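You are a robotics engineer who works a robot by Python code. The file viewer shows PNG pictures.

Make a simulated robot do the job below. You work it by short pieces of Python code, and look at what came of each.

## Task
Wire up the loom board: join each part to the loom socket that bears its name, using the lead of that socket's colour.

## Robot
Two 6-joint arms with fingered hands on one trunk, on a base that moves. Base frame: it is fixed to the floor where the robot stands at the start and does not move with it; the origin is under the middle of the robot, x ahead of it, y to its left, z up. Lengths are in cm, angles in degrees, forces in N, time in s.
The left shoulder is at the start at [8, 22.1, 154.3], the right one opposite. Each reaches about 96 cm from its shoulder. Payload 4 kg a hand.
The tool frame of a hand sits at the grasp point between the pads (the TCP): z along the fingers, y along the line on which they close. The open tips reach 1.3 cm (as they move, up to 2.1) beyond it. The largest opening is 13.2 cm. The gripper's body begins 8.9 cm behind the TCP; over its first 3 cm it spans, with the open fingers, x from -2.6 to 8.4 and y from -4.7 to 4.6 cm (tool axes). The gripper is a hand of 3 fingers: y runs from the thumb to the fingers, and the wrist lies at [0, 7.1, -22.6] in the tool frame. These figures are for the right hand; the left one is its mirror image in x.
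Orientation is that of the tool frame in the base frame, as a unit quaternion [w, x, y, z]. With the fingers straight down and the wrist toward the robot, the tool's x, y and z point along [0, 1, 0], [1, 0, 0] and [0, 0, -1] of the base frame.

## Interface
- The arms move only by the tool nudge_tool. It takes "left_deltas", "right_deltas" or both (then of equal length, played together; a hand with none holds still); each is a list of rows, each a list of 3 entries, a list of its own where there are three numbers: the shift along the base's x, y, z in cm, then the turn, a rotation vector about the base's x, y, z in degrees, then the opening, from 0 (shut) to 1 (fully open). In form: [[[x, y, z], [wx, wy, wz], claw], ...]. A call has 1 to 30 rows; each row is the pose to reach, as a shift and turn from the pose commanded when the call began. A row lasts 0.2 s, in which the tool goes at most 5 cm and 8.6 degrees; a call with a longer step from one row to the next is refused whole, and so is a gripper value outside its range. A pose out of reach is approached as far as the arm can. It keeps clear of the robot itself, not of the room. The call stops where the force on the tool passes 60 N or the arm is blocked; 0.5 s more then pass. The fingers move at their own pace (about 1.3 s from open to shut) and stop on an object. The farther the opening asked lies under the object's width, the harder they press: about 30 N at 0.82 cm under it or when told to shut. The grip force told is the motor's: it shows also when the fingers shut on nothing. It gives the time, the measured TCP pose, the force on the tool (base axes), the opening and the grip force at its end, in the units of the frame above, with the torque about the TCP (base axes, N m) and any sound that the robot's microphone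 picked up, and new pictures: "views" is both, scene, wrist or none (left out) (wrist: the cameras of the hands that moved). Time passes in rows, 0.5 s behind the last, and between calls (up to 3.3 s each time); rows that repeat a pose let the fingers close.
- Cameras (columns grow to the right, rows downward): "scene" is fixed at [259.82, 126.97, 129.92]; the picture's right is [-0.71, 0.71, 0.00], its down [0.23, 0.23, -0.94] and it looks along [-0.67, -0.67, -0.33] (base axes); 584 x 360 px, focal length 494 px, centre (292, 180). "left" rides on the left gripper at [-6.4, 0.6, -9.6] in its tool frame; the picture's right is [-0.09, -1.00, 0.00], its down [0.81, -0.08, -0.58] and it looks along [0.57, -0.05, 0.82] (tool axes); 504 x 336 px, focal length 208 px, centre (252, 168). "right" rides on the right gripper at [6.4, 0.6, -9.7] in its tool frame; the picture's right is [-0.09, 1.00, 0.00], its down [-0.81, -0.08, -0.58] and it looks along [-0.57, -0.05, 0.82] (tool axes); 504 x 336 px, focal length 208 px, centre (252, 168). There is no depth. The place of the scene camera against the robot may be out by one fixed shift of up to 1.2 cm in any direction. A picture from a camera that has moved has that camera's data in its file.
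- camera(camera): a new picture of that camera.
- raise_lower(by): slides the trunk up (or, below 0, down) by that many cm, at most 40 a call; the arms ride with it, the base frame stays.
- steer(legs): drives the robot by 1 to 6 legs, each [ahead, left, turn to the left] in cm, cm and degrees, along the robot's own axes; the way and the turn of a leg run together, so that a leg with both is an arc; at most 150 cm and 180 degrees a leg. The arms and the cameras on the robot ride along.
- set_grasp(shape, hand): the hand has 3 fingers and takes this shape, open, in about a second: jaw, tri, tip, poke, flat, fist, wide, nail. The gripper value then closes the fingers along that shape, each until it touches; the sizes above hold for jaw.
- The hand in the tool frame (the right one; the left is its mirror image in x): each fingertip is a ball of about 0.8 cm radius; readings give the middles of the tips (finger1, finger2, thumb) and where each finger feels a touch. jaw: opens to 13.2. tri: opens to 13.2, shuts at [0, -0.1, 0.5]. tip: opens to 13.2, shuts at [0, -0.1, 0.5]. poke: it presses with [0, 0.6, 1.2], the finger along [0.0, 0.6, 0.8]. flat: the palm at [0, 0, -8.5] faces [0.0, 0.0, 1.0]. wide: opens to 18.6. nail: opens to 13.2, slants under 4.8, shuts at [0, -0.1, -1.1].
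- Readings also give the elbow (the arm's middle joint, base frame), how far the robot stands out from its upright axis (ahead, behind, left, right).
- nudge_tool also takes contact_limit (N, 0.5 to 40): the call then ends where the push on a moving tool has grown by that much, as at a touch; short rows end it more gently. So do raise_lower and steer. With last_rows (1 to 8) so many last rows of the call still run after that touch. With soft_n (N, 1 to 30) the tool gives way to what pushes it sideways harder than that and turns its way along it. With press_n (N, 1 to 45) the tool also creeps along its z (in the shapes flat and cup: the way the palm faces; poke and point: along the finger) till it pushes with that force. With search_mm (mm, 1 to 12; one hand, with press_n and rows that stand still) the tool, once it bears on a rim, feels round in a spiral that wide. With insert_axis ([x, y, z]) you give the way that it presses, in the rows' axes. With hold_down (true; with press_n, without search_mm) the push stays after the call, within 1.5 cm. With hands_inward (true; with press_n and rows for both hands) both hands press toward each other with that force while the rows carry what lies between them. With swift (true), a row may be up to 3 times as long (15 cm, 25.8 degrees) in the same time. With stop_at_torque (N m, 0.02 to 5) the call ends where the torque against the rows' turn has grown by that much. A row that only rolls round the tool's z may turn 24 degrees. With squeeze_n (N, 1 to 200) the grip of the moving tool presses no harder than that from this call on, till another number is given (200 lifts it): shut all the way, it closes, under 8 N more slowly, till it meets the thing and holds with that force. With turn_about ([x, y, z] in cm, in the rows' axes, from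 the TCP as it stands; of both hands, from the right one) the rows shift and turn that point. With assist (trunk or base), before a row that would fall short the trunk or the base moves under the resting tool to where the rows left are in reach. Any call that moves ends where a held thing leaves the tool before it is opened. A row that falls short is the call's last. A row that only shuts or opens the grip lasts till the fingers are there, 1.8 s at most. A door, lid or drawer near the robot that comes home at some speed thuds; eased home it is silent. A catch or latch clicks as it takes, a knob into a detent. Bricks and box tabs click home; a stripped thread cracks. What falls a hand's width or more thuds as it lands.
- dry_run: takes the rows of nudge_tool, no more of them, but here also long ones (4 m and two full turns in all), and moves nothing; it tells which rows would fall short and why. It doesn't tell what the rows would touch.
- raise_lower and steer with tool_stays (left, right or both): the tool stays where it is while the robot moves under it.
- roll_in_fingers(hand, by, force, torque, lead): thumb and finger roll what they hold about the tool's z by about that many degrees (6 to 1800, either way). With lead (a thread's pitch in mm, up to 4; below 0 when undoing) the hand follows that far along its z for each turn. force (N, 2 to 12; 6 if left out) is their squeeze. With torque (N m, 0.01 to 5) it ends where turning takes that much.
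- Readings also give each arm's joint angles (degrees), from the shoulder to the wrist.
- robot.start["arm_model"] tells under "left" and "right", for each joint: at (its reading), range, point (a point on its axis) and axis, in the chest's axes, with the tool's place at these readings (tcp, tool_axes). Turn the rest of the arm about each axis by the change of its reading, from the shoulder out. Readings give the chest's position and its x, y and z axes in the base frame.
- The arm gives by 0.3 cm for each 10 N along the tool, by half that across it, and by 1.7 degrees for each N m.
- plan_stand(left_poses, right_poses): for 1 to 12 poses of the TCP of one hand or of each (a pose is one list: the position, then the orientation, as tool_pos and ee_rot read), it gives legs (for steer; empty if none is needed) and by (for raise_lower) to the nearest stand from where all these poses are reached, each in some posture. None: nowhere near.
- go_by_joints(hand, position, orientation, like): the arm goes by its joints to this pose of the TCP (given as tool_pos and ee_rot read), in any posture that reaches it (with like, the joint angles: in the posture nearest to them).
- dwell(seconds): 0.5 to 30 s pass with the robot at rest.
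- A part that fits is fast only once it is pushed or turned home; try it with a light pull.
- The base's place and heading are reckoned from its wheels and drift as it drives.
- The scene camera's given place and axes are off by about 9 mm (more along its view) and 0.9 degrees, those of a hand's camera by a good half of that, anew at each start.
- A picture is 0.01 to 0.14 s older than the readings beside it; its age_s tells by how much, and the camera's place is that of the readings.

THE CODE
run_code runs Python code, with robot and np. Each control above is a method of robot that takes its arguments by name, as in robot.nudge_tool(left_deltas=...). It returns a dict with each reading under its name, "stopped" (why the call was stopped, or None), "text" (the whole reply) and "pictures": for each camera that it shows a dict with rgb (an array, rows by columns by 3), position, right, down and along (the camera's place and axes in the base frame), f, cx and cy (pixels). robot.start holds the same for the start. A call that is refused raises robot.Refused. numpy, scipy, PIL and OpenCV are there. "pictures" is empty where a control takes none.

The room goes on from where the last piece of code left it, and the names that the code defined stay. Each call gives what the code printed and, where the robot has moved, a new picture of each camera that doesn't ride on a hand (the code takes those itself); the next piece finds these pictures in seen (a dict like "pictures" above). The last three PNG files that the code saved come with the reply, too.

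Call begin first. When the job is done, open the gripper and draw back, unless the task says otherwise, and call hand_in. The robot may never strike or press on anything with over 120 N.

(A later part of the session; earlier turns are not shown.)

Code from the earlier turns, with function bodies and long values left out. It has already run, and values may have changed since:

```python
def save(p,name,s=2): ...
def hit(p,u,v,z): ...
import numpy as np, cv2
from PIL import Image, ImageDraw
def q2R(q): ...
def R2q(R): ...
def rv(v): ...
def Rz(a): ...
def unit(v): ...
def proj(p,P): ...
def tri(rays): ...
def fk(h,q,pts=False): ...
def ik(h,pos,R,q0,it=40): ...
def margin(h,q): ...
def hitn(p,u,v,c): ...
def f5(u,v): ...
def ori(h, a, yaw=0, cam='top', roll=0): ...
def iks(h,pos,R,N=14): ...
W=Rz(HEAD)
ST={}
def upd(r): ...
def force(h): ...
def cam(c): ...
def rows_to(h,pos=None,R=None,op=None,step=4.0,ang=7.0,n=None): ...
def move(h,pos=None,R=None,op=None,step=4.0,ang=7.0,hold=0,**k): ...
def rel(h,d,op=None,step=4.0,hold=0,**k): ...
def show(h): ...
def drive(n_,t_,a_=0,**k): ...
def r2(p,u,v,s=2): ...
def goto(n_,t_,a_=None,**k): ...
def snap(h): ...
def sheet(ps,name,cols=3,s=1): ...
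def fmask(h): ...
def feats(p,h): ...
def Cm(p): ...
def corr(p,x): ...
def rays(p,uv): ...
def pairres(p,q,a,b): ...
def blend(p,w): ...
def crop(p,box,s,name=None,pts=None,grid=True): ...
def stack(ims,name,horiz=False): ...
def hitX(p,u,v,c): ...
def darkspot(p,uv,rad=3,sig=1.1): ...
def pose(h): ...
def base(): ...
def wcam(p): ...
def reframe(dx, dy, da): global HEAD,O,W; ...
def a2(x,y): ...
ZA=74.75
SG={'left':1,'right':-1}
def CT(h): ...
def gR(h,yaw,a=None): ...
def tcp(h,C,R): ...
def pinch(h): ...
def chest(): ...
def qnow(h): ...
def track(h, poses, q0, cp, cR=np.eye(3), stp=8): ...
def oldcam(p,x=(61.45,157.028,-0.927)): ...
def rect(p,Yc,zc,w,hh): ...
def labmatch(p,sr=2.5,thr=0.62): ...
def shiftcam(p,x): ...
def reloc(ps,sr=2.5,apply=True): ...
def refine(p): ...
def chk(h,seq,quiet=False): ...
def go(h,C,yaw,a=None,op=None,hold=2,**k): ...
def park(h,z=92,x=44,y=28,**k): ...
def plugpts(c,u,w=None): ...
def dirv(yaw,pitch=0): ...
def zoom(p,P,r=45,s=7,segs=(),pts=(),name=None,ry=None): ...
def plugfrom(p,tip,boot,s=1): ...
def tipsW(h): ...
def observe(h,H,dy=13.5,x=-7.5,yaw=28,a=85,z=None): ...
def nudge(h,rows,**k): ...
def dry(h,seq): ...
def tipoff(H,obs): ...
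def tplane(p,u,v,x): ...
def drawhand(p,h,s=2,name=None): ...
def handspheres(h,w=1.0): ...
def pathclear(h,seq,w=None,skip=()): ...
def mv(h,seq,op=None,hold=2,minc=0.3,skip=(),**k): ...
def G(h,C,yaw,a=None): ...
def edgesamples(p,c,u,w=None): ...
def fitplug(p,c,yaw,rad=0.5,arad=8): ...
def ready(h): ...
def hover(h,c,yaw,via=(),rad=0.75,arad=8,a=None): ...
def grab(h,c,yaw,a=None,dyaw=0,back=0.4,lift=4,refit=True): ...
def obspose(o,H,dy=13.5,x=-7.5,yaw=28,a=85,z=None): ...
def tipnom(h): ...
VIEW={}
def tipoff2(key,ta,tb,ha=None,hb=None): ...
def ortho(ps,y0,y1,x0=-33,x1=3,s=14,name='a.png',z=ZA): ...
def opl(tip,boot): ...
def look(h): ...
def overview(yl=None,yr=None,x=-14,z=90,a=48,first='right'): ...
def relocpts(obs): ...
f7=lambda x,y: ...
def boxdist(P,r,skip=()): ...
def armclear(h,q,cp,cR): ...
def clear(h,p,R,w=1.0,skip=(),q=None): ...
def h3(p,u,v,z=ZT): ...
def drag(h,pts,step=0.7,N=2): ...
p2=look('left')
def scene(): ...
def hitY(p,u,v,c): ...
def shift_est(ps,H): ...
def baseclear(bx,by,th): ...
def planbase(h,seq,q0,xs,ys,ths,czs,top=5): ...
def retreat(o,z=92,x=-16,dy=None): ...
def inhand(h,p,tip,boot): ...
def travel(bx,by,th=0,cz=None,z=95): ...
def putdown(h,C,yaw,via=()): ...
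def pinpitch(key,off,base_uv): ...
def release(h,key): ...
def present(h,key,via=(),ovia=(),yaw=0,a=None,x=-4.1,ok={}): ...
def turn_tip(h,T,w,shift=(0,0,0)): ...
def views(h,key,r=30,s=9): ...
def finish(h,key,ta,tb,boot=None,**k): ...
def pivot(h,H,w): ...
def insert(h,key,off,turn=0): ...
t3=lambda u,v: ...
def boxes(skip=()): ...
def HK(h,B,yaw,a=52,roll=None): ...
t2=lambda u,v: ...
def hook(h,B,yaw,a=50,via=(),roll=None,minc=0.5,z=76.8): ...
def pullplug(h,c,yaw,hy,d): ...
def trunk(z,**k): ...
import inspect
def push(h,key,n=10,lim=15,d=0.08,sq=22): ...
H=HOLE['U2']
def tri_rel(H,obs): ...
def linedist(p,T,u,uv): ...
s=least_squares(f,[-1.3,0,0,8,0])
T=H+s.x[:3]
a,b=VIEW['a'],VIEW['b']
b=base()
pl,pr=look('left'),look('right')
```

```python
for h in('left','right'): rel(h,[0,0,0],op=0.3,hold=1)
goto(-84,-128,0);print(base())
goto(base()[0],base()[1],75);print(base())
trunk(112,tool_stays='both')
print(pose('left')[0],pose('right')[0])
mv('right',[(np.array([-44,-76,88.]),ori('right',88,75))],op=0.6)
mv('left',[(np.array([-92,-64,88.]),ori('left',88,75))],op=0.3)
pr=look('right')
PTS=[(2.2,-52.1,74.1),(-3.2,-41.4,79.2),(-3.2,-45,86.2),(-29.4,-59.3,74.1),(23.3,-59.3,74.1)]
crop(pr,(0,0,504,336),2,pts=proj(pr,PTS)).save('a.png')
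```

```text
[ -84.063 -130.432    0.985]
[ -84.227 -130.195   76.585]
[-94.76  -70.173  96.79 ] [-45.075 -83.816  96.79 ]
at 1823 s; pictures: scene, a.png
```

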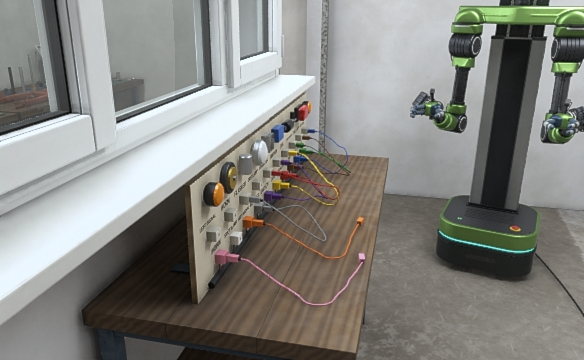

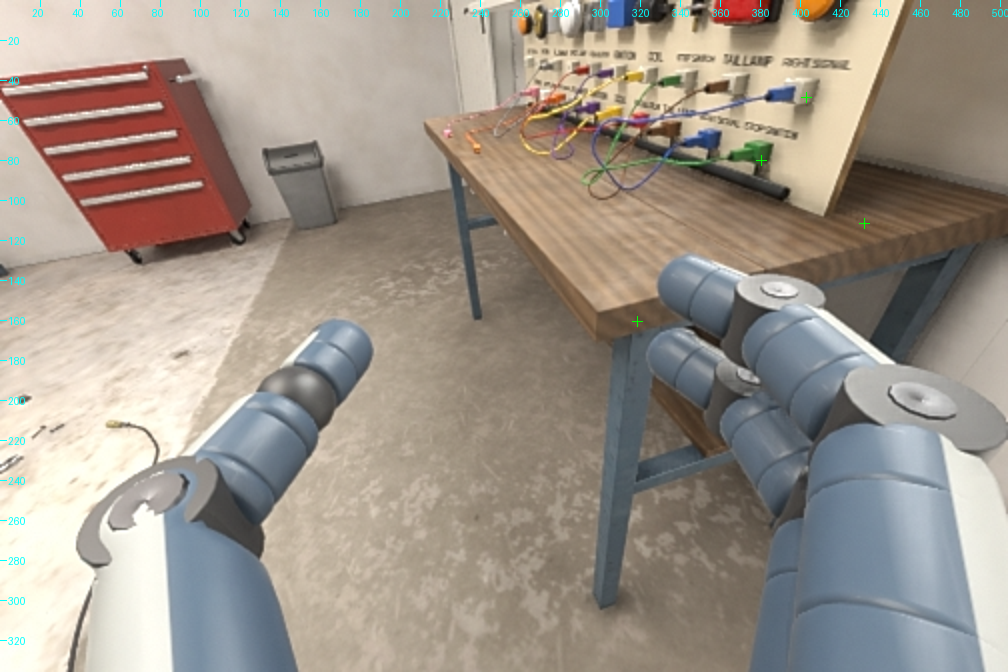

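```python
stack([crop(pr,(355,35,425,115),8),crop(pr,(280,140,320,180),10)],'a.png',True)
relocpts([(pr,(2.2,-52.1,74.1),(412,107)),(pr,(-3.2,-41.4,79.2),(366,78.5)),(pr,(-3.2,-45,86.2),(383,49)),(pr,(-29.4,-59.3,74.1),(298,157)),(pr,(-29.4,59.3,74.1),(212,60.5))])
print(base())
```

```text
relocpts [-3.    2.79  0.65] [ 0.1  2.3 -2.1  1.  -0.1  0.1  1.4 -0.8  0.9 -0.3]
[ -82.732 -132.056   75.934]
at 1823 s; pictures: a.png
```

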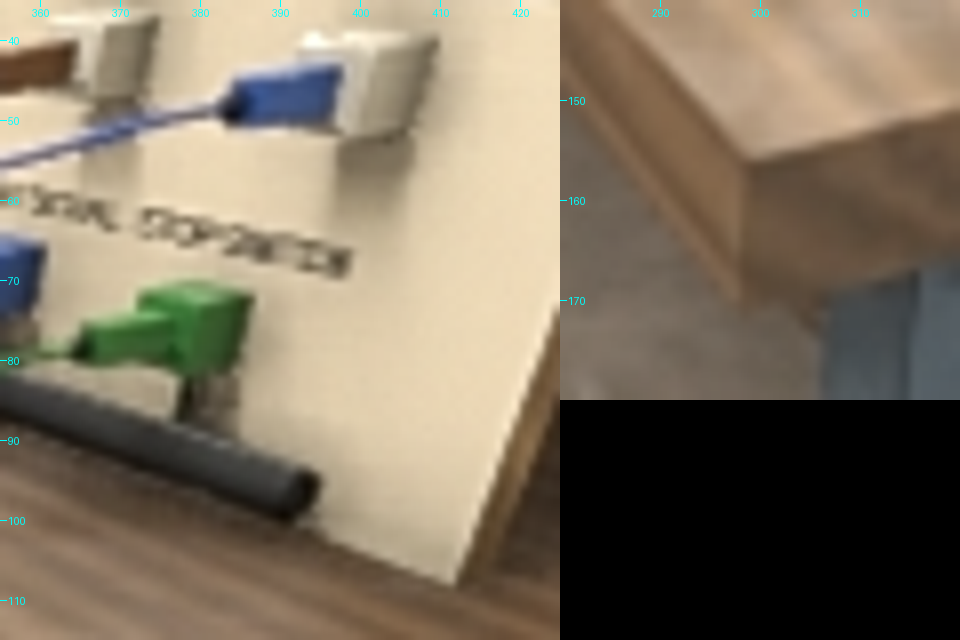

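```python
goto(-48,-128,75);print(base())
pr=look('right');print(pose('right')[0])
PTS=[(2.2,-52.1,74.1),(3.35,-52.1,74.1),(-3.2,-41.4,79.2),(-3.2,-45,86.2),(13.2,-41.85,74.1),(23.3,-59.3,74.1),(-29.4,59.3,74.1)]
crop(pr,(0,0,504,336),2,pts=proj(pr,PTS)).save('a.png')
crop(pr,(220,20,400,170),6,pts=proj(pr,PTS)).save('b.png')
```

```text
[ -48.081 -127.918   75.434]
[ -7.002 -74.335  87.86 ]
at 1826 s; pictures: scene, a.png, b.png
```

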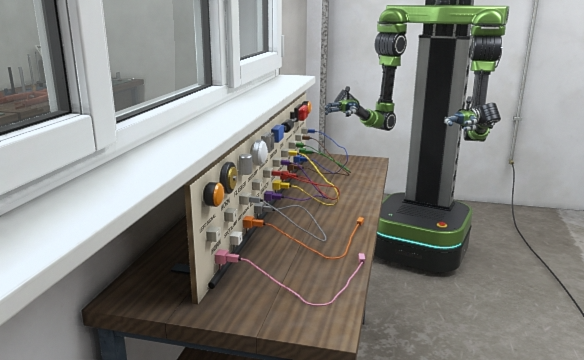

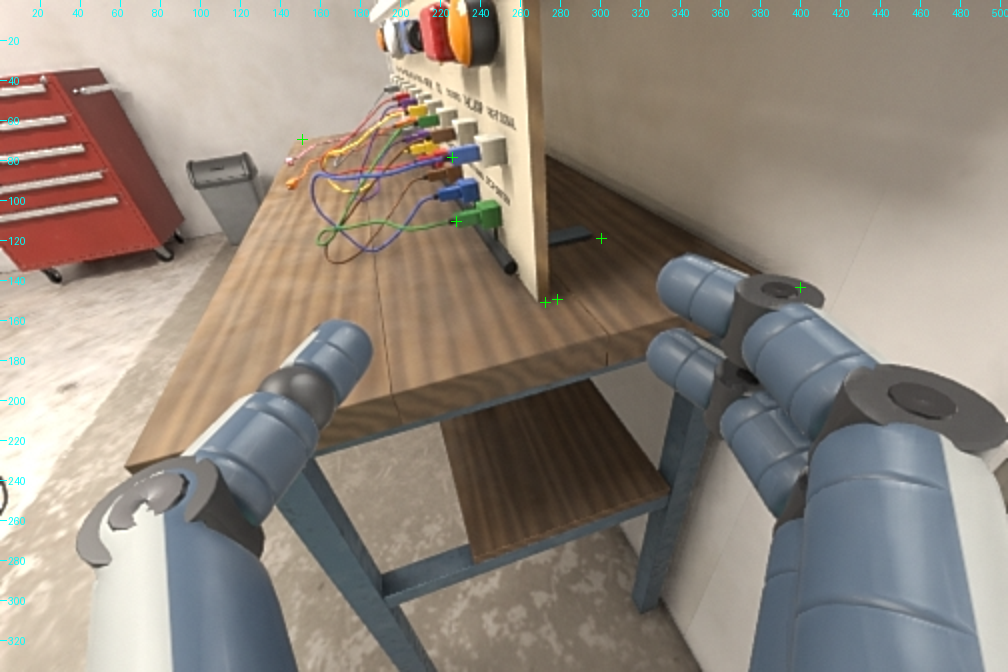

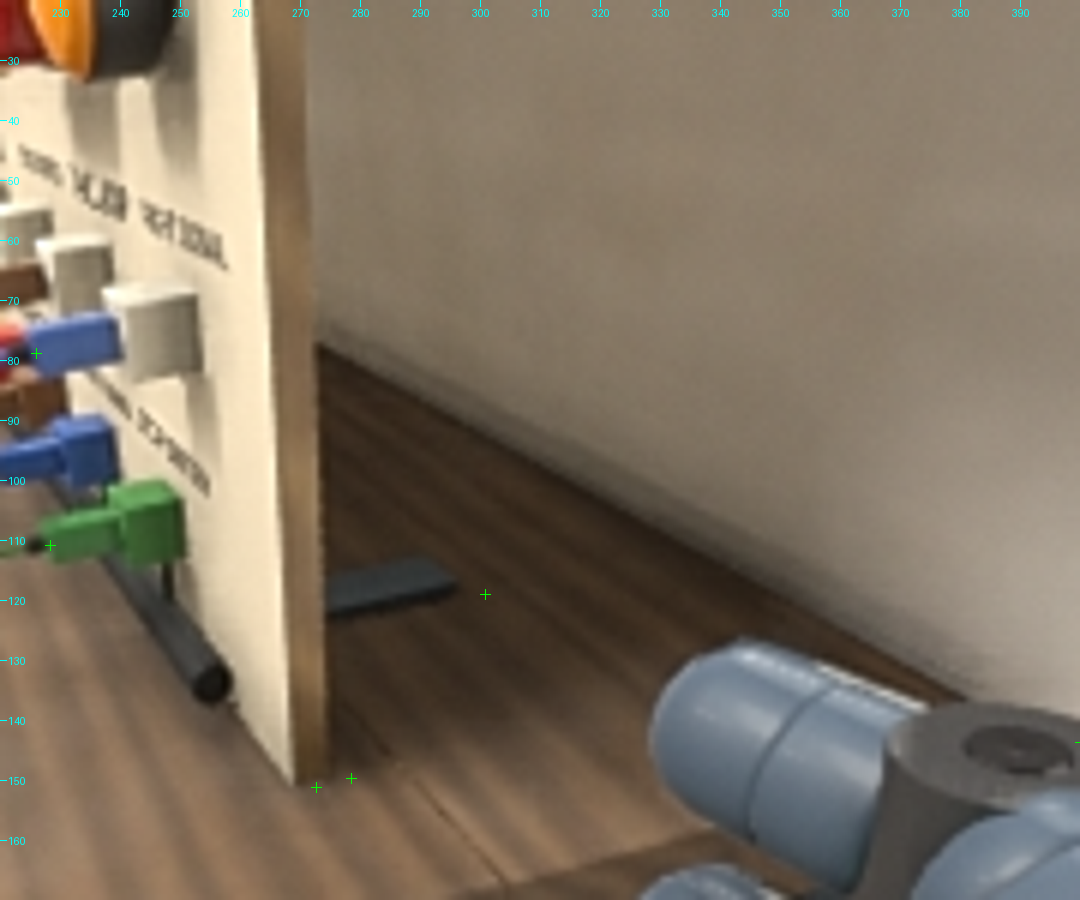

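```python
relocpts([(pr,(2.2,-52.1,74.1),(269,150.7)),(pr,(3.35,-52.1,74.1),(274.7,149.3)),(pr,(-3.2,-41.4,79.2),(224.7,110.7)),(pr,(-3.2,-45,86.2),(222,79)),(pr,(13.2,-41.85,74.1),(296.3,118.3)),(pr,(-29.4,-59.3,74.1),(63,233))])
print(base())
trunk(105,tool_stays='both')
mv('right',[G('right',[8,-68,80],66,66)],op=0.0)
goto(-35,-121,75,tool_stays='right');print(base())
mv('right',[G('right',[10,-58,78.5],65,66)],op=0.0)
goto(-35,-110,75,tool_stays='right');print(base())
pr=look('right')
crop(pr,(0,0,504,336),2,pts=proj(pr,PTS)).save('a.png')
```

```text
relocpts [-1.22  0.55  0.74] [-0.1 -0.3 -0.1 -0.4  0.   0.1 -0.  -0.2  0.5  0.2 -0.1  0.2]
[ -48.513 -127.849   74.693]
[ -34.891 -121.266   74.893]
[ -35.217 -109.871   75.593]
at 1838 s; pictures: scene, a.png
```

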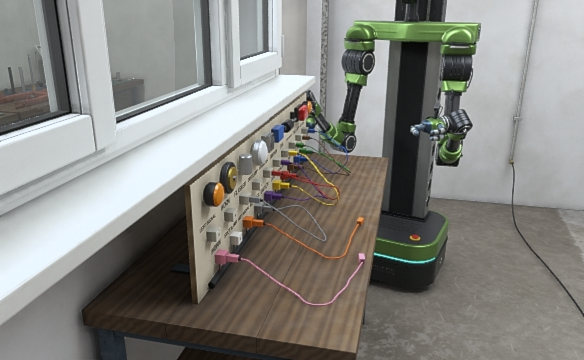

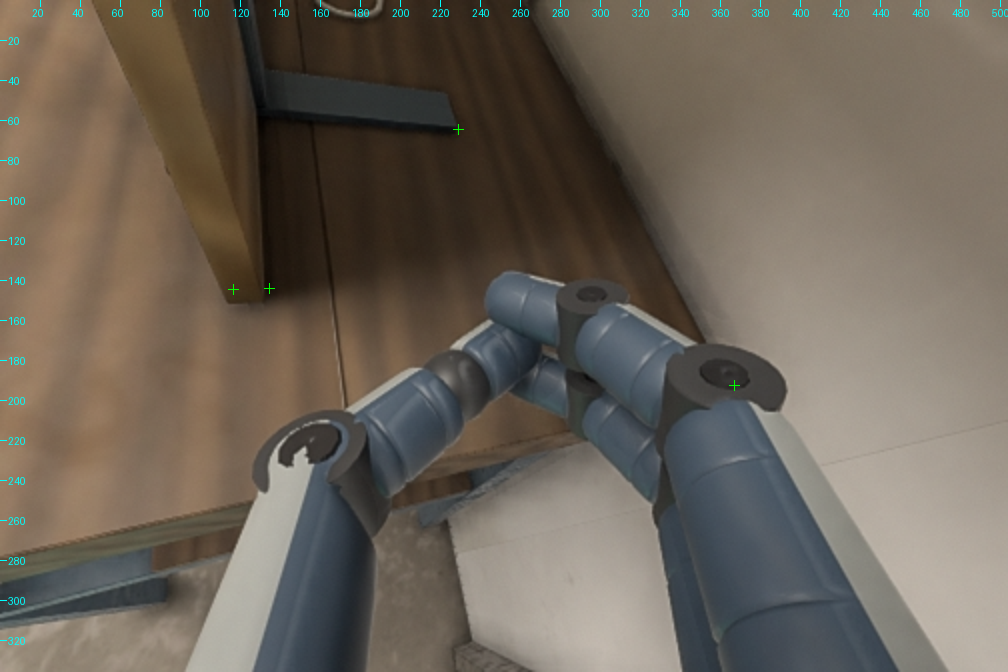

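```python
stack([crop(pr,(100,130,150,165),12),crop(pr,(205,35,245,75),10)],'b.png',True)
relocpts([(pr,(2.2,-52.1,74.1),(113.5,151)),(pr,(3.35,-52.1,74.1),(132.5,150.7)),(pr,(13.2,-41.85,74.1),(228.5,66))])
print(base(),pinch('right'))
mv('right',[G('right',[12,-52,81],75,88)],op=0.0,minc=1.0,step=2,contact_limit=6)
p2=look('right')
crop(p2,(0,0,504,336),2,pts=proj(p2,PTS+[(7.9,-10.7,ZA),(11.9,-11,ZA),(8.5,-32.2,74.3)])).save('a.png')
```

```text
relocpts [-0.63 -0.55  0.51] [ 0.5  0.2 -0.2 -0.7 -0.8  1.3]
[ -35.565 -109.012   75.083] [  9.961 -57.62   78.726]
Traceback (most recent call last):
  File "code177", line 4, in <module>
    mv('right',[G('right',[12,-52,81],75,88)],op=0.0,minc=1.0,step=2,contact_limit=6)
    ~~^^^^^^^^^^^^^^^^^^^^^^^^^^^^^^^^^^^^^^^^^^^^^^^^^^^^^^^^^^^^^^^^^^^^^^^^^^^^^^^
AssertionError: ('clearance', (0.7, 'arm jamb', 8))
at 1838 s; pictures: b.png
```

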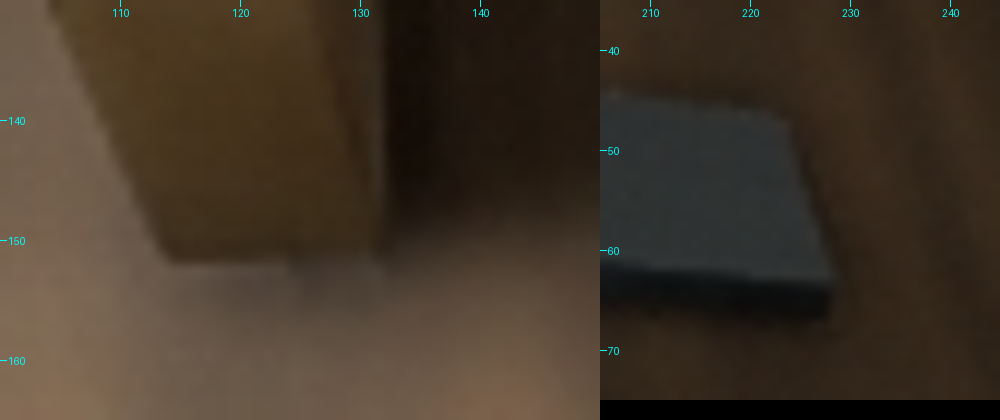

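```python
import linecache
ks=[k for k in linecache.cache if k.startswith('code')]
h='right'
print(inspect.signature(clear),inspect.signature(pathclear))
seq=[G(h,[13.5,-47,78.5],68,62),G(h,[14.5,-39,78.3],76,62)]
print(pathclear(h,seq))
mv(h,seq,op=0.0,minc=0.8,step=2,contact_limit=6)
p2=look(h)
crop(p2,(0,0,504,336),2,pts=proj(p2,PTS+[(7.9,-10.7,ZA),(11.9,-11,ZA),(8.5,-32.2,74.3)])).save('a.png')
print(ST['right_elbow'],ST['right_joint angles'])
```

```text
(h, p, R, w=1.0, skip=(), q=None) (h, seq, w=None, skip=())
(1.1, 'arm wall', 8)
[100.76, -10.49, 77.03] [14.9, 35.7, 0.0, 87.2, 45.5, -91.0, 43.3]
at 1847 s; pictures: scene, a.png
```

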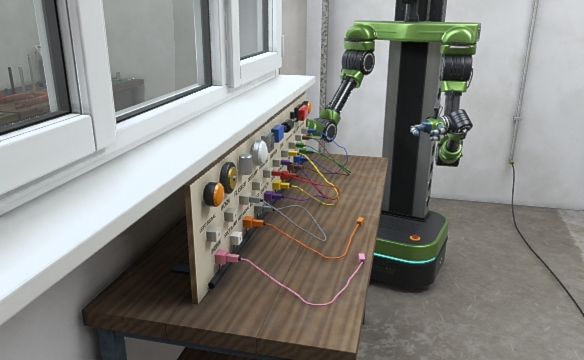

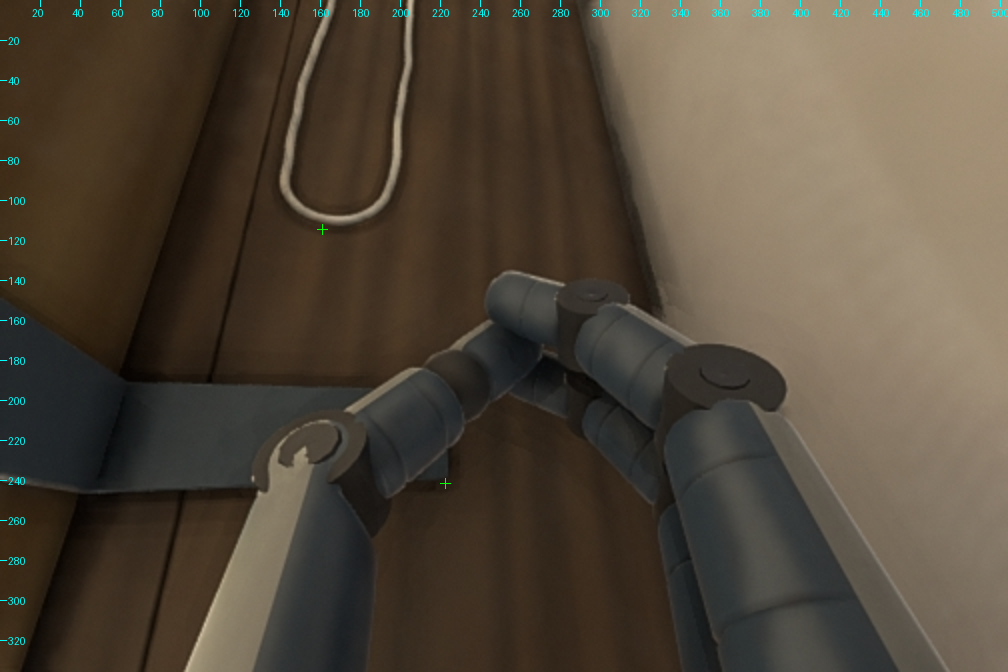

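```python
print('loop',[hit(p2,u,v,74.3).round(1).tolist() for u,v in [(150,45),(144,75),(143,92),(152,105),(168,109.5),(185,105),(196,90),(199,70),(203,30)]])
print('board',[hit(p2,u,v,74.1).round(2).tolist() for u,v in [(118,15),(90,100),(61,187),(38,250),(12,330)]])
print('wall',[hit(p2,u,v,74.1).round(2).tolist() for u,v in [(290,10),(310,85),(330,152)]],'foot',hit(p2,224,240,74.6).round(2),hit(p2,48,240,74.6).round(2),hit(p2,62,190,74.6).round(2))
for B in([9.8,-29.3,75],[10.2,-29.3,75]):
  for yaw in(84,88,92,96):
    print(B,yaw,[clear(h,*HK(h,B,yaw,a_,r),0.0,('table','foot')) for a_,r in((59,10),(59,0),(62,10),(55,10))])
```

```text
loop [[6.8, -24.5, 74.3], [6.8, -28.3, 74.3], [7.0, -30.2, 74.3], [7.7, -31.4, 74.3], [8.9, -31.6, 74.3], [10.2, -30.9, 74.3], [11.0, -29.0, 74.3], [11.2, -26.5, 74.3], [11.5, -20.5, 74.3]]
board [[3.66, -21.1, 74.1], [3.58, -31.5, 74.1], [3.5, -38.28, 74.1], [3.38, -41.81, 74.1], [3.38, -45.25, 74.1]]
wall [[23.49, -10.85, 74.1], [23.6, -25.29, 74.1], [23.91, -34.04, 74.1]] foot [ 13.2  -41.81  74.6 ] [  3.91 -41.39  74.6 ] [  3.84 -38.63  74.6 ]
[9.8, -29.3, 75] 84 [(-0.4, 'bracket', 27), (-0.2, 'bracket', 27), (-0.4, 'bracket', 27), (-0.3, 'bracket', 27)]
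[9.8, -29.3, 75] 88 [(0.2, 'bracket', 4), (0.3, 'bracket', 4), (0.2, 'bracket', 4), (0.2, 'bracket', 4)]
[9.8, -29.3, 75] 92 [(0.4, 'bracket', 4), (0.6, 'bracket', 4), (0.4, 'bracket', 4), (0.4, 'bracket', 4)]
[9.8, -29.3, 75] 96 [(-0.1, 'wall', 31), (-0.4, 'wall', 31), (-0.2, 'wall', 31), (0.0, 'wall', 31)]
[10.2, -29.3, 75] 84 [(0.0, 'bracket', 27), (0.2, 'bracket', 27), (0.0, 'bracket', 27), (0.1, 'bracket', 27)]
[10.2, -29.3, 75] 88 [(0.6, 'bracket', 4), (0.7, 'bracket', 4), (0.6, 'bracket', 4), (0.6, 'bracket', 4)]
[10.2, -29.3, 75] 92 [(0.8, 'wall', 31), (0.4, 'wall', 31), (0.7, 'wall', 31), (0.8, 'wall', 31)]
[10.2, -29.3, 75] 96 [(-0.5, 'wall', 31), (-0.8, 'wall', 31), (-0.6, 'wall', 31), (-0.4, 'wall', 31)]
at 1847 s; pictures: none, as the robot has not moved
```

```python
RO=8
path=[((10.0,-29.1),90),((12.5,-30.5),84),((15.5,-32.5),73),((18.5,-36),61),((19,-41),58),((18.8,-47),57),((17.5,-53),56),((16,-58),55)]
for B,yw in path: print(B,yw,clear(h,*HK(h,[B[0],B[1],74.9],yw,59,RO),0.0,('table','foot')))
seq=[HK(h,[13,-33,77.5],80,59,RO),HK(h,[10.0,-29.1,76.8],90,59,RO)]
print(pathclear(h,seq,0.0))
print(pathclear(h,seq+[HK(h,[B[0],B[1],74.9],yw,59,RO) for B,yw in path],0.0,('table',)))
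from scipy.spatial.transform import Rotation as Rot
def rows_for(h,poses,op=0.0):
    p0,R0=pose(h)
    return [[(W@(p-p0)).tolist(),(W@Rot.from_matrix(R@R0.T).as_rotvec(degrees=True)).tolist(),op] for p,R in poses]
print(robot.dry_run(right_deltas=rows_for(h,seq+[HK(h,[B[0],B[1],74.9],yw,59,RO) for B,yw in path]))['text'])
```

```text
(10.0, -29.1) 90 (0.5, 'bracket', 4)
(12.5, -30.5) 84 (1.0, 'wall', 31)
(15.5, -32.5) 73 (1.7, 'wall', 31)
(18.5, -36) 61 (2.1, 'wall', 13)
(19, -41) 58 (1.8, 'wall', 13)
(18.8, -47) 57 (2.1, 'wall', 13)
(17.5, -53) 56 (1.9, 'jamb', 31)
(16, -58) 55 (3.0, 'jamb', 31)
(0.5, 'bracket', 4)
(0.0, 'arm wall', 8)
every row is in reach
right fingertips at the last pose, as now bent (base frame): [[132.9, -5.9, 77.0], [131.7, -6.4, 75.0], [132.1, -5.9, 76.1]]
at 1847 s; pictures: scene
```

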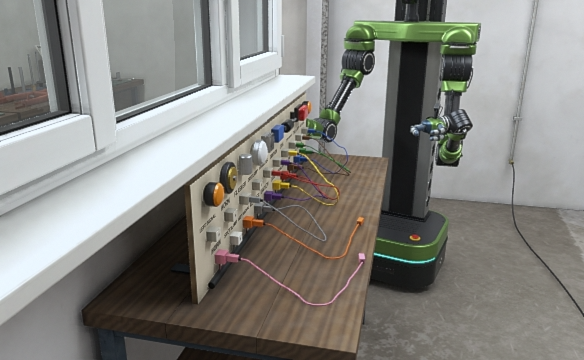

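```python
for i in range(1,len(path)+1):
    print(path[i-1],pathclear(h,seq+[HK(h,[B[0],B[1],74.9],yw,59,RO) for B,yw in path[:i]],0.0,('table','bracket','board','foot')))
path=[((10.0,-29.1),90),((12.5,-30.5),80),((15.5,-32.5),68),((18.3,-36),56),((18.8,-41),54),((18.6,-47),53),((17.5,-53),53),((16,-58),54)]
for i in range(1,len(path)+1):
    print(path[i-1],pathclear(h,seq+[HK(h,[B[0],B[1],74.9],yw,59,RO) for B,yw in path[:i]],0.0,('table','bracket','board','foot')),clear(h,*HK(h,[*path[i-1][0],74.9],path[i-1][1],59,RO),0.0,('table',)))
```

```text
((10.0, -29.1), 90) (0.6, 'arm wall', 8)
((12.5, -30.5), 84) (0.0, 'arm wall', 8)
((15.5, -32.5), 73) (0.0, 'arm wall', 8)
((18.5, -36), 61) (0.0, 'arm wall', 8)
((19, -41), 58) (0.0, 'arm wall', 8)
((18.8, -47), 57) (0.0, 'arm wall', 8)
((17.5, -53), 56) (0.0, 'arm wall', 8)
((16, -58), 55) (0.0, 'arm wall', 8)
((10.0, -29.1), 90) (0.6, 'arm wall', 8) (0.5, 'bracket', 4)
((12.5, -30.5), 80) (0.6, 'arm wall', 8) (1.7, 'bracket', 27)
((15.5, -32.5), 68) (0.6, 'arm wall', 8) (3.0, 'bracket', 27)
((18.3, -36), 56) (0.6, 'arm wall', 8) (2.6, 'wall', 11)
((18.8, -41), 54) (0.6, 'arm wall', 8) (1.8, 'foot', 3)
((18.6, -47), 53) (0.6, 'arm wall', 8) (2.4, 'wall', 11)
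((17.5, -53), 53) (0.6, 'arm wall', 8) (2.9, 'jamb', 31)
((16, -58), 54) (0.6, 'arm wall', 8) (3.4, 'jamb', 31)
at 1847 s; pictures: none, as the robot has not moved
```

```python
mv(h,[HK(h,[12.6,-33,77.5],80,59,RO),HK(h,[10.1,-29.1,76.8],88,59,RO)],op=0.0,minc=0.4,step=1.5,ang=4,hold=3,contact_limit=5)
print(tipsW(h)[1],force(h))
p3=look(h)
crop(p3,(100,40,420,300),3,'a.png',pts=proj(p3,[[10.1,-29.1,74.1],[8.9,-31.6,74.3],[11,-29,74.3],[6.8,-28.3,74.3]]))
```

```text
[ 10.144 -29.135  76.792] [ 0.02 -0.14  0.2 ]
at 1853 s; pictures: scene, a.png
```

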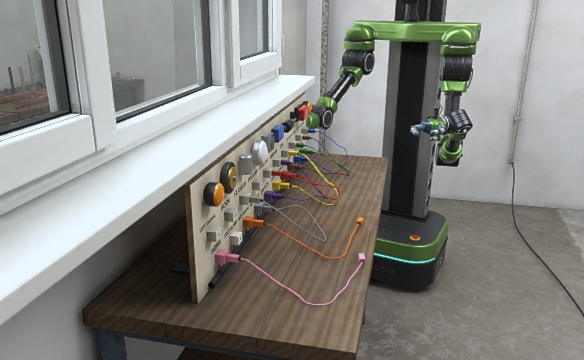

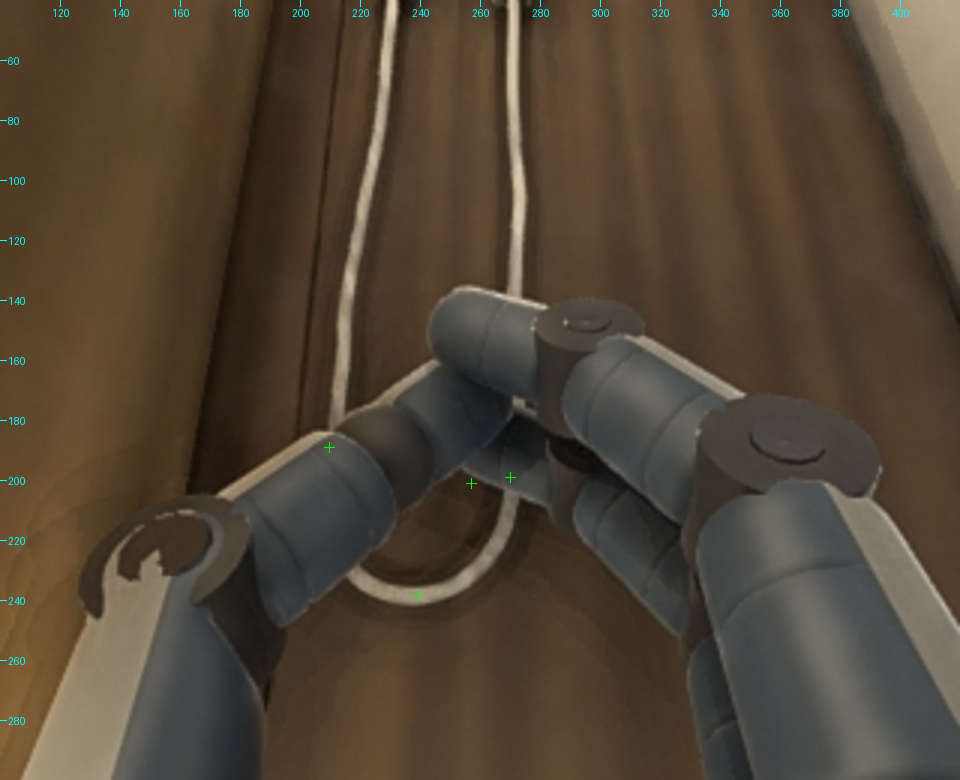

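```python
rel(h,np.array([9.95,-28.9,75.8])-tipsW(h)[1],step=0.5,contact_limit=5)
upd(robot.nudge_tool(**{h+'_deltas':[[[0,0,-0.12*(i+1)],[0,0,0],0.0] for i in range(11)]},contact_limit=2));print('hook at',tipsW(h)[1].round(2),force(h),ST.get('right_touch'))
def dragR(h,path,step=0.7,N=2):
    p0,R0=pose(h);B0=tipsW(h)[1];y0=CURY[0];poses=[];prev=(B0[:2],y0)
    for B,yw in path:
        B=np.array(B,float);n=int(np.ceil(max(np.linalg.norm(B-prev[0])/step,abs(yw-prev[1])/3)))
        for i in range(n):
            t=(i+1)/n;b_=prev[0]+(B-prev[0])*t;D=Rz(prev[1]+(yw-prev[1])*t-y0)
            poses.append((np.r_[b_,B0[2]]+D@(p0-B0),D@R0))
        prev=(B,yw)
    assert len(poses)<=30,len(poses)
    c=pathclear(h,poses[3::2],0.0,('table',));print(c);assert c[0]>0.4
    r=nudge(h,rows_for(h,poses),press_n=N,insert_axis=[0,0,-1]);CURY[0]=path[-1][1]
    print(tipsW(h)[1],force(h),r.get(h+'_touch'),r['stopped'])
CURY=[88]
i1=crop(look(h),(100,40,420,300),2)
dragR(h,[((12.3,-31.2),78),((15.5,-33.2),67),((18.3,-36.5),56)])
i2=crop(look(h),(80,20,400,280),2)
stack([i1,i2],'a.png',True)
```

```text
hook at [  9.88 -29.02  75.01] [0.  0.  1.7] [None, [-0.9, 1.02, 0.38], [-0.07, -0.18, 0.23]]
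(0.7, 'bracket', 27)
[ 18.287 -36.502  74.912] [-0.9    0.299  3.   ] None None
at 1861 s; pictures: scene, a.png
```

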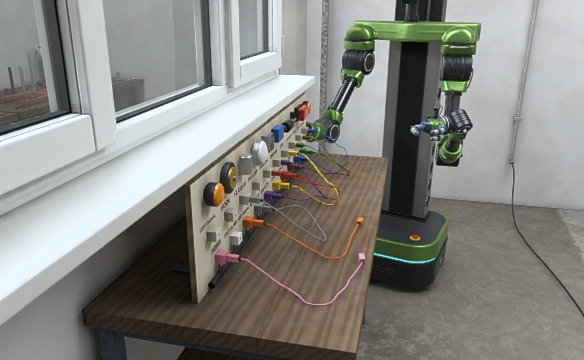

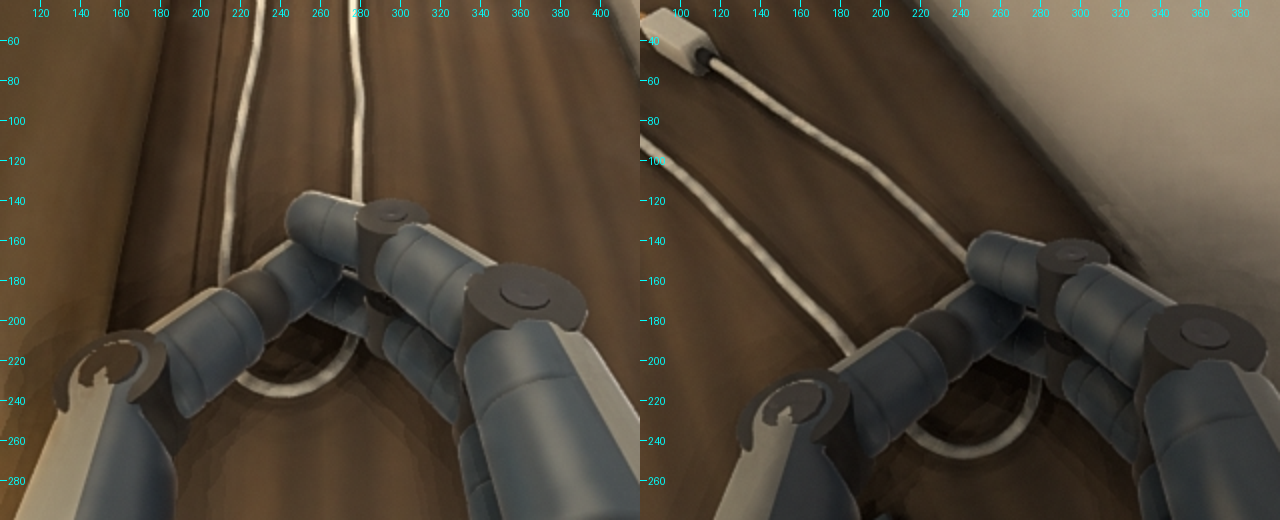

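```python
dragR(h,[((19.2,-41),54),((18.9,-47),53)])
i1=crop(look(h),(40,0,400,290),2)
dragR(h,[((17.8,-53),53),((16.3,-57.7),54)])
i2=crop(look(h),(40,0,400,290),2)
stack([i1,i2],'a.png',True)
```

```text
(1.7, 'foot', 4)
[ 18.75  -47.002  74.941] [1.26  0.181 0.9  ] None None
(1.4, 'arm jamb', 8)
[ 16.381 -57.62   74.92 ] [0.359 0.98  1.9  ] None None
at 1871 s; pictures: scene, a.png
```

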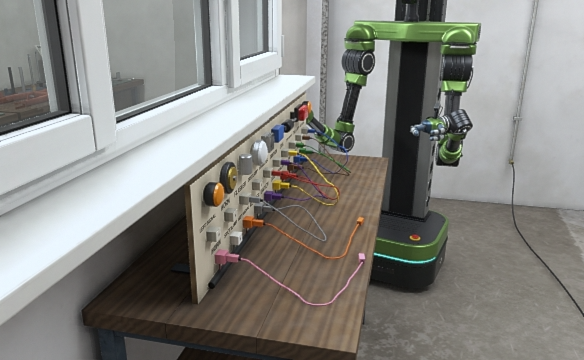

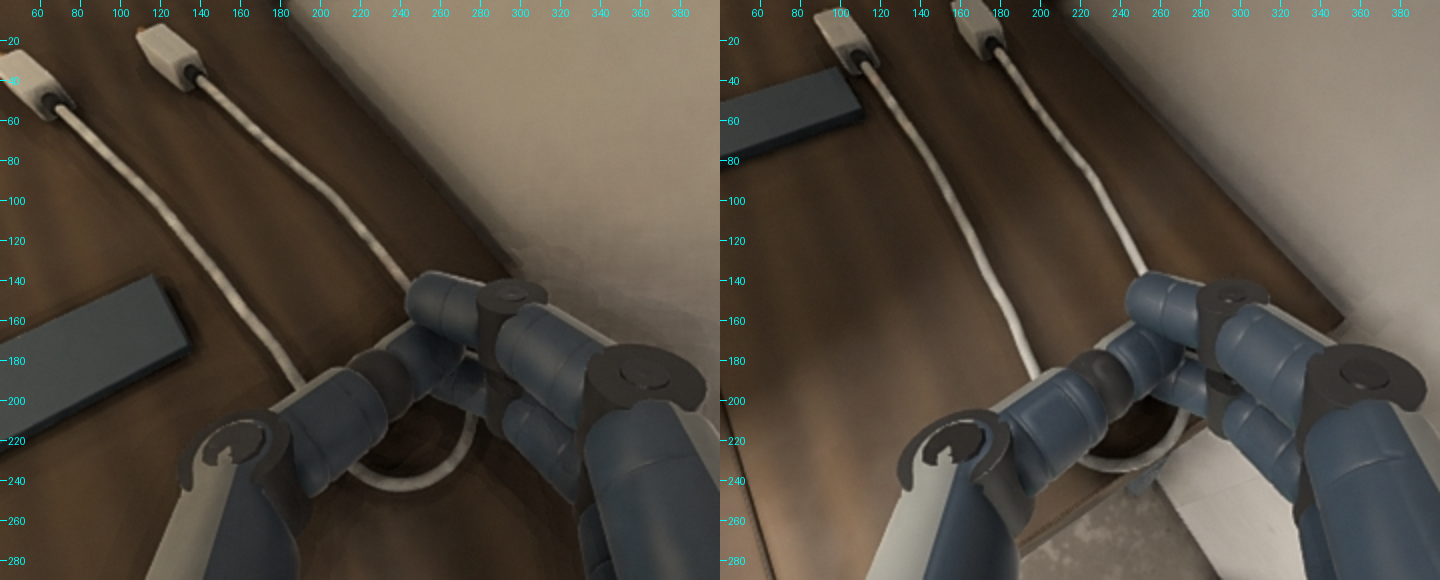

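```python
rel(h,[-0.3,0.5,2.2],step=0.8)
mv(h,[G(h,[14.5,-46,78.3],64,62)],op=0.3,minc=0.5,step=3)
p=look(h);crop(p,(100,0,420,260),3,'a.png')
ortho([p],-62,-28,x0=2,x1=25,s=24,name='b.png')
```

```text
at 1876 s; pictures: scene, a.png, b.png
```

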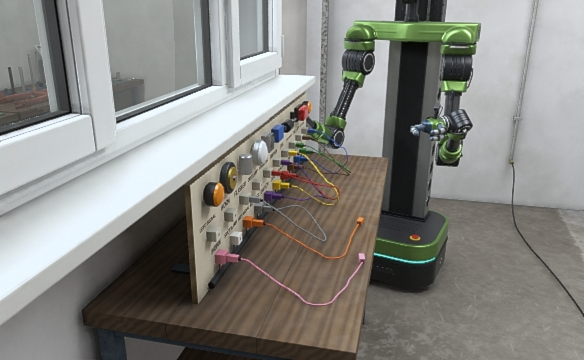

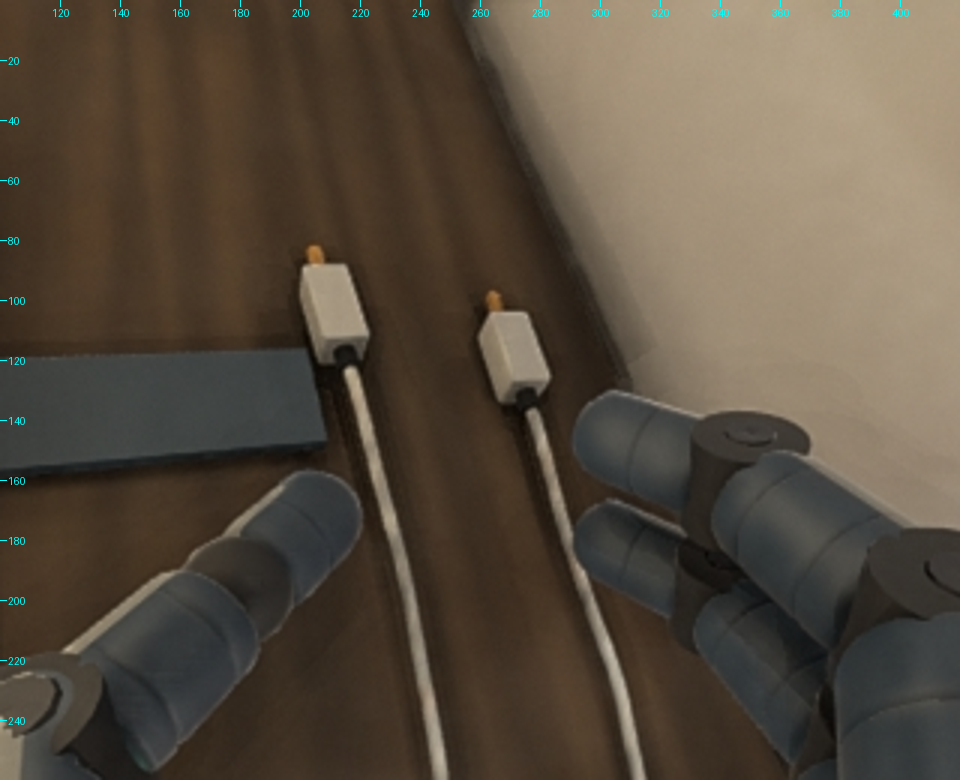

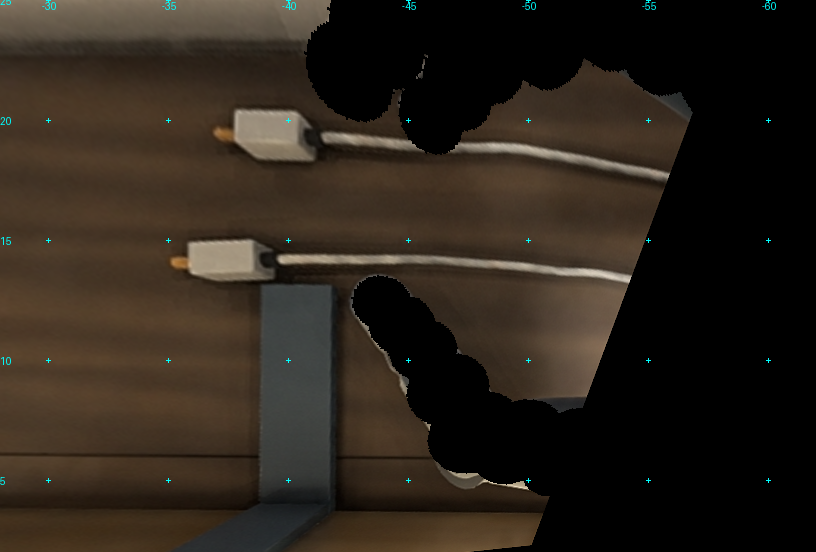

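```python
c,yaw=plugfrom(p,(204.7,83),(215.5,120));c,yaw=fitplug(p,c,yaw,0.4,6)
for C in([14,-45.5,75],[13,-46,75],[12,-47,75],[14.1,-37.7,75]):
    print(C,[(yw,pathclear(h,[G(h,C,yw)],0.2,('table',))[:2]) for yw in(70,76,82,88)])
```

```text
plug [ 14.11 -37.6   74.75] 91.4 len 4.08
fit [ 14.11 -37.72] 91.8 moved [-0.01 -0.12] 0.5 score 2.88
[14, -45.5, 75] [(70, (2.4, 'foot')), (76, (1.5, 'arm wall')), (82, (-0.5, 'arm wall')), (88, (-2.5, 'arm wall'))]
[13, -46, 75] [(70, (2.2, 'board')), (76, (2.5, 'arm wall')), (82, (0.5, 'arm wall')), (88, (-1.5, 'arm wall'))]
[12, -47, 75] [(70, (1.7, 'board')), (76, (2.4, 'board')), (82, (1.5, 'arm wall')), (88, (-0.5, 'arm wall'))]
[14.1, -37.7, 75] [(70, (0.2, 'foot')), (76, (0.1, 'foot')), (82, (-0.6, 'arm wall')), (88, (-2.6, 'arm wall'))]
at 1876 s; pictures: none, as the robot has not moved
```

```python
pullplug(h,c,yaw,68,[0,-8.3,0])
mv(h,[G(h,[13.5,-50,78.3],68,62)],op=0.3,minc=0.5,step=3)
p=look(h);crop(p,(100,40,420,300),3,'a.png')
ortho([p],-62,-34,x0=2,x1=25,s=24,name='b.png')
```

```text
[ 13.992 -35.449  76.02 ] [ 0.02 -0.14 -0.3 ]
[ 14.096 -43.771  75.98 ] [-0.321  0.74   2.3  ]
at 1894 s; pictures: scene, a.png, b.png
```

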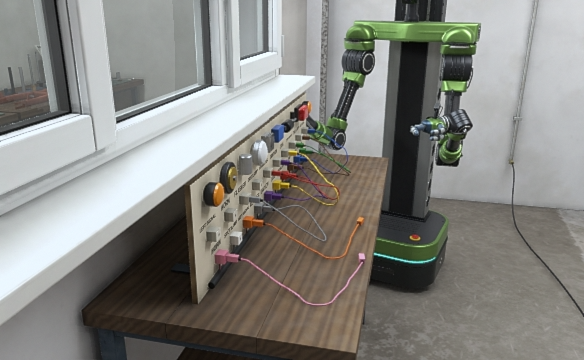

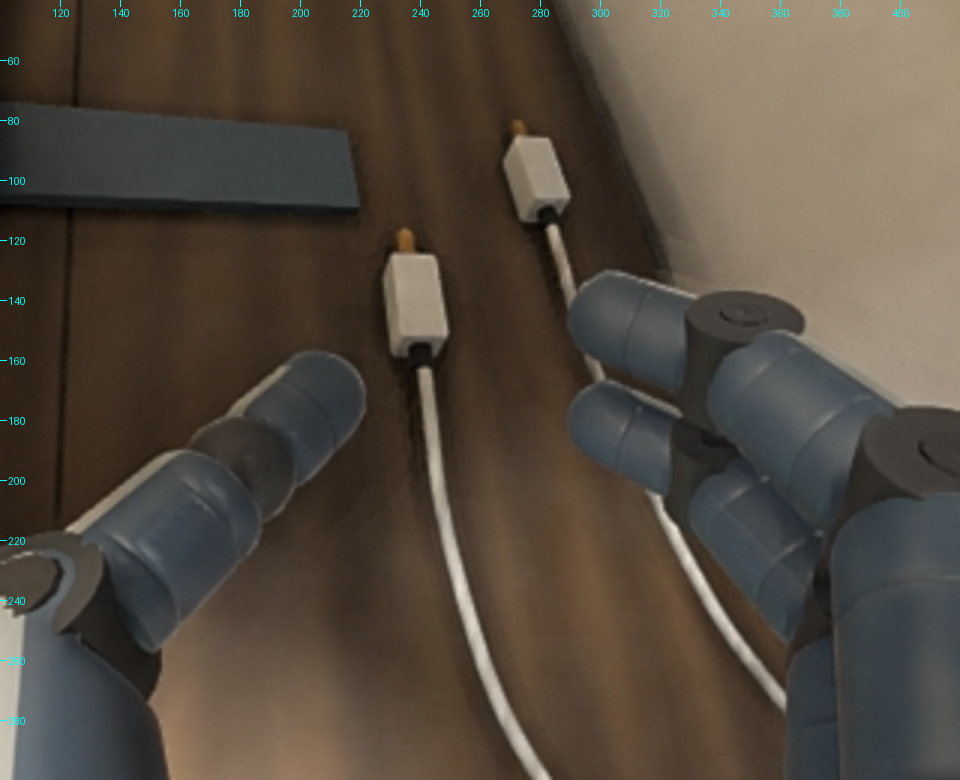

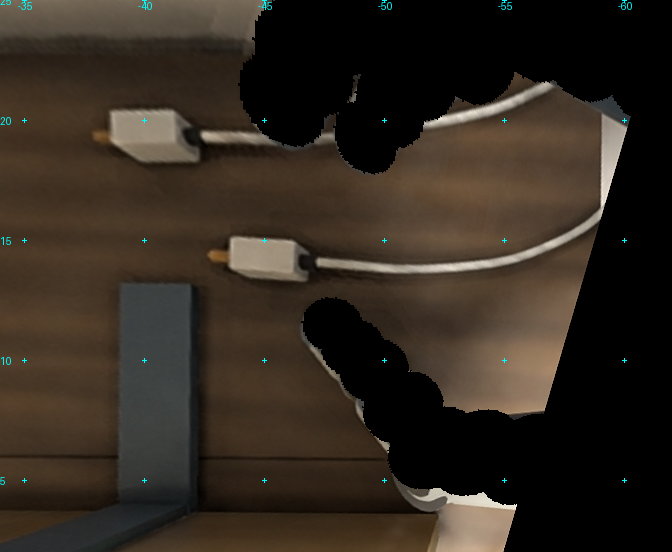

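```python
c,yaw=plugfrom(p,(234.7,117.5),(240.5,160));c,yaw=fitplug(p,c,yaw,0.4,6)
grab(h,c,yaw,dyaw=76.5-yaw,lift=2.5,back=0.5)
```

```text
plug [ 14.17 -45.19  74.75] 86.1 len 4.15
fit [ 14.18 -45.25] 86.0 moved [ 0.01 -0.06] -0.1 score 2.82
fit [ 14.11 -45.17] 85.4 moved [-0.07  0.08] -0.6 score 2.26
touch z 75.16 74.96 w 0.55 g 15.0 [None, [-0.96, 0.84, 0.48], [-0.23, -0.29, 0.45]] [[1.23, 0.14, 0.15], [-1.1, 1.29, 0.5], [-0.03, -0.91, 0.27]]
at 1904 s; pictures: scene, a.png
```

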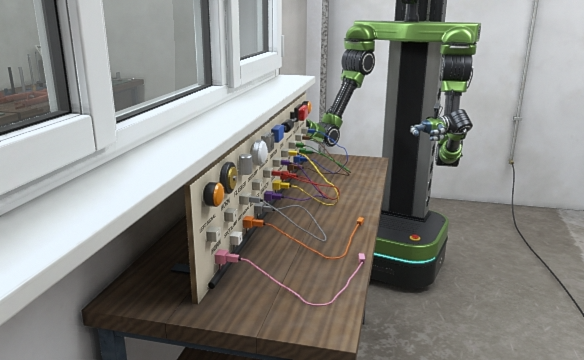

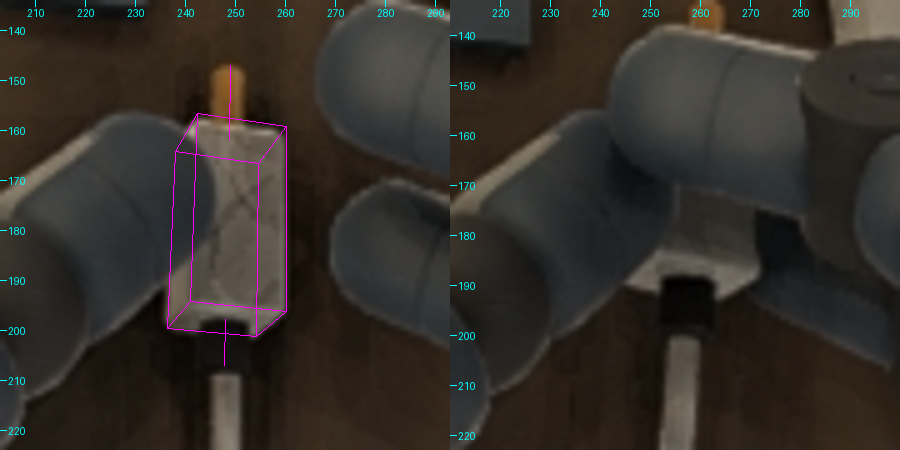

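```python
mv(h,[G(h,[10,-57,78],66,63)],minc=0.8,step=2)
b=base();goto(b[0]-1,b[1]-14)
print(base(),pinch(h))
mv(h,[G(h,[-5,-68,81],68,66)],minc=0.8,step=1.5)
p=look(h);save(p,'a.png',2)
print(ST['right_width'],force(h))
for dz in(10,20,30,38):
    p0,R0=pose(h);print(dz,clear(h,p0+[0,0,dz],R0,0.0))
print(W.T@np.array(ST['right_elbow']) if False else ST['right_elbow'])
```

```text
[ -36.112 -122.542   75.083] [  8.941 -70.385  77.828]
0.38 [-0.08 -0.44  0.5 ]
10 (7.6, 'sill', 12)
20 (5.5, 'sill', 19)
30 (9.0, 'sill', 18)
38 (15.8, 'sill', 18)
[72.7, -16.93, 68.3]
at 1911 s; pictures: scene, a.png
```

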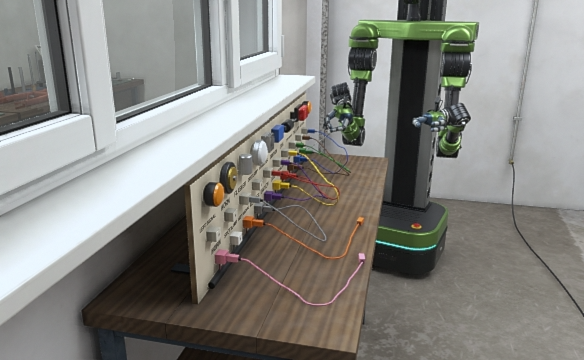

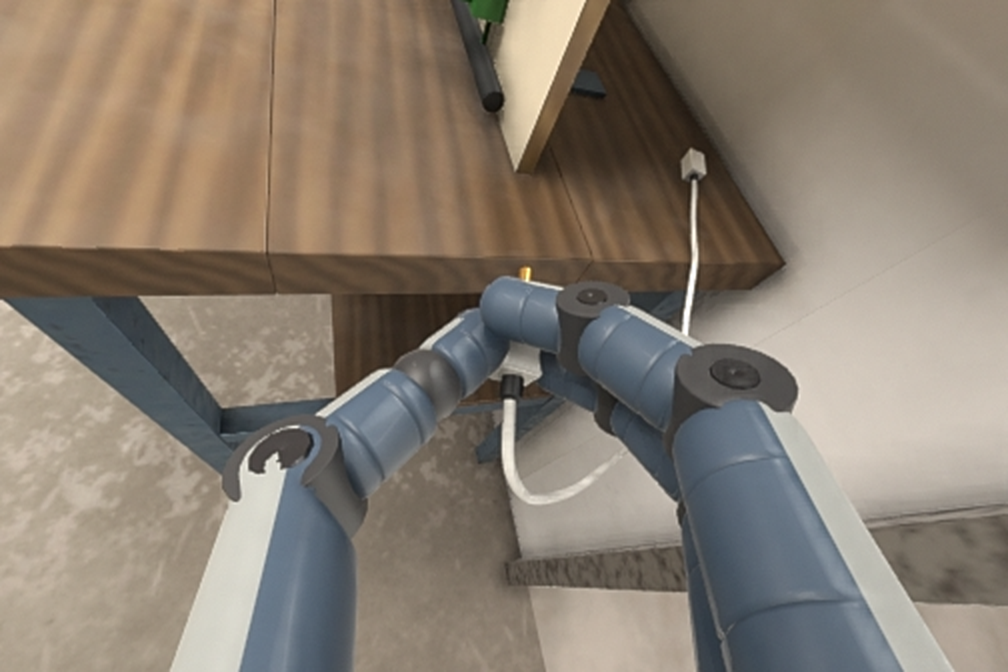

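```python
trunk(125)
mv(h,[G(h,[-5,-62,103],68,64)],minc=1.5,step=1.0)
p=look(h);i1=crop(p,(100,60,480,336),2)
trunk(141)
upd(robot.dwell(seconds=1))
p=look(h);i2=crop(p,(100,60,480,336),2)
stack([i1,i2],'a.png',True)
print(pinch(h),ST['right_width'],ST.get('right_touch'))
```

```text
[ -4.972 -62.062 119.204] 0.38 [None, [-0.88, 0.62, 0.4], [-0.25, -0.41, 0.43]]
at 1921 s; pictures: scene, a.png
```

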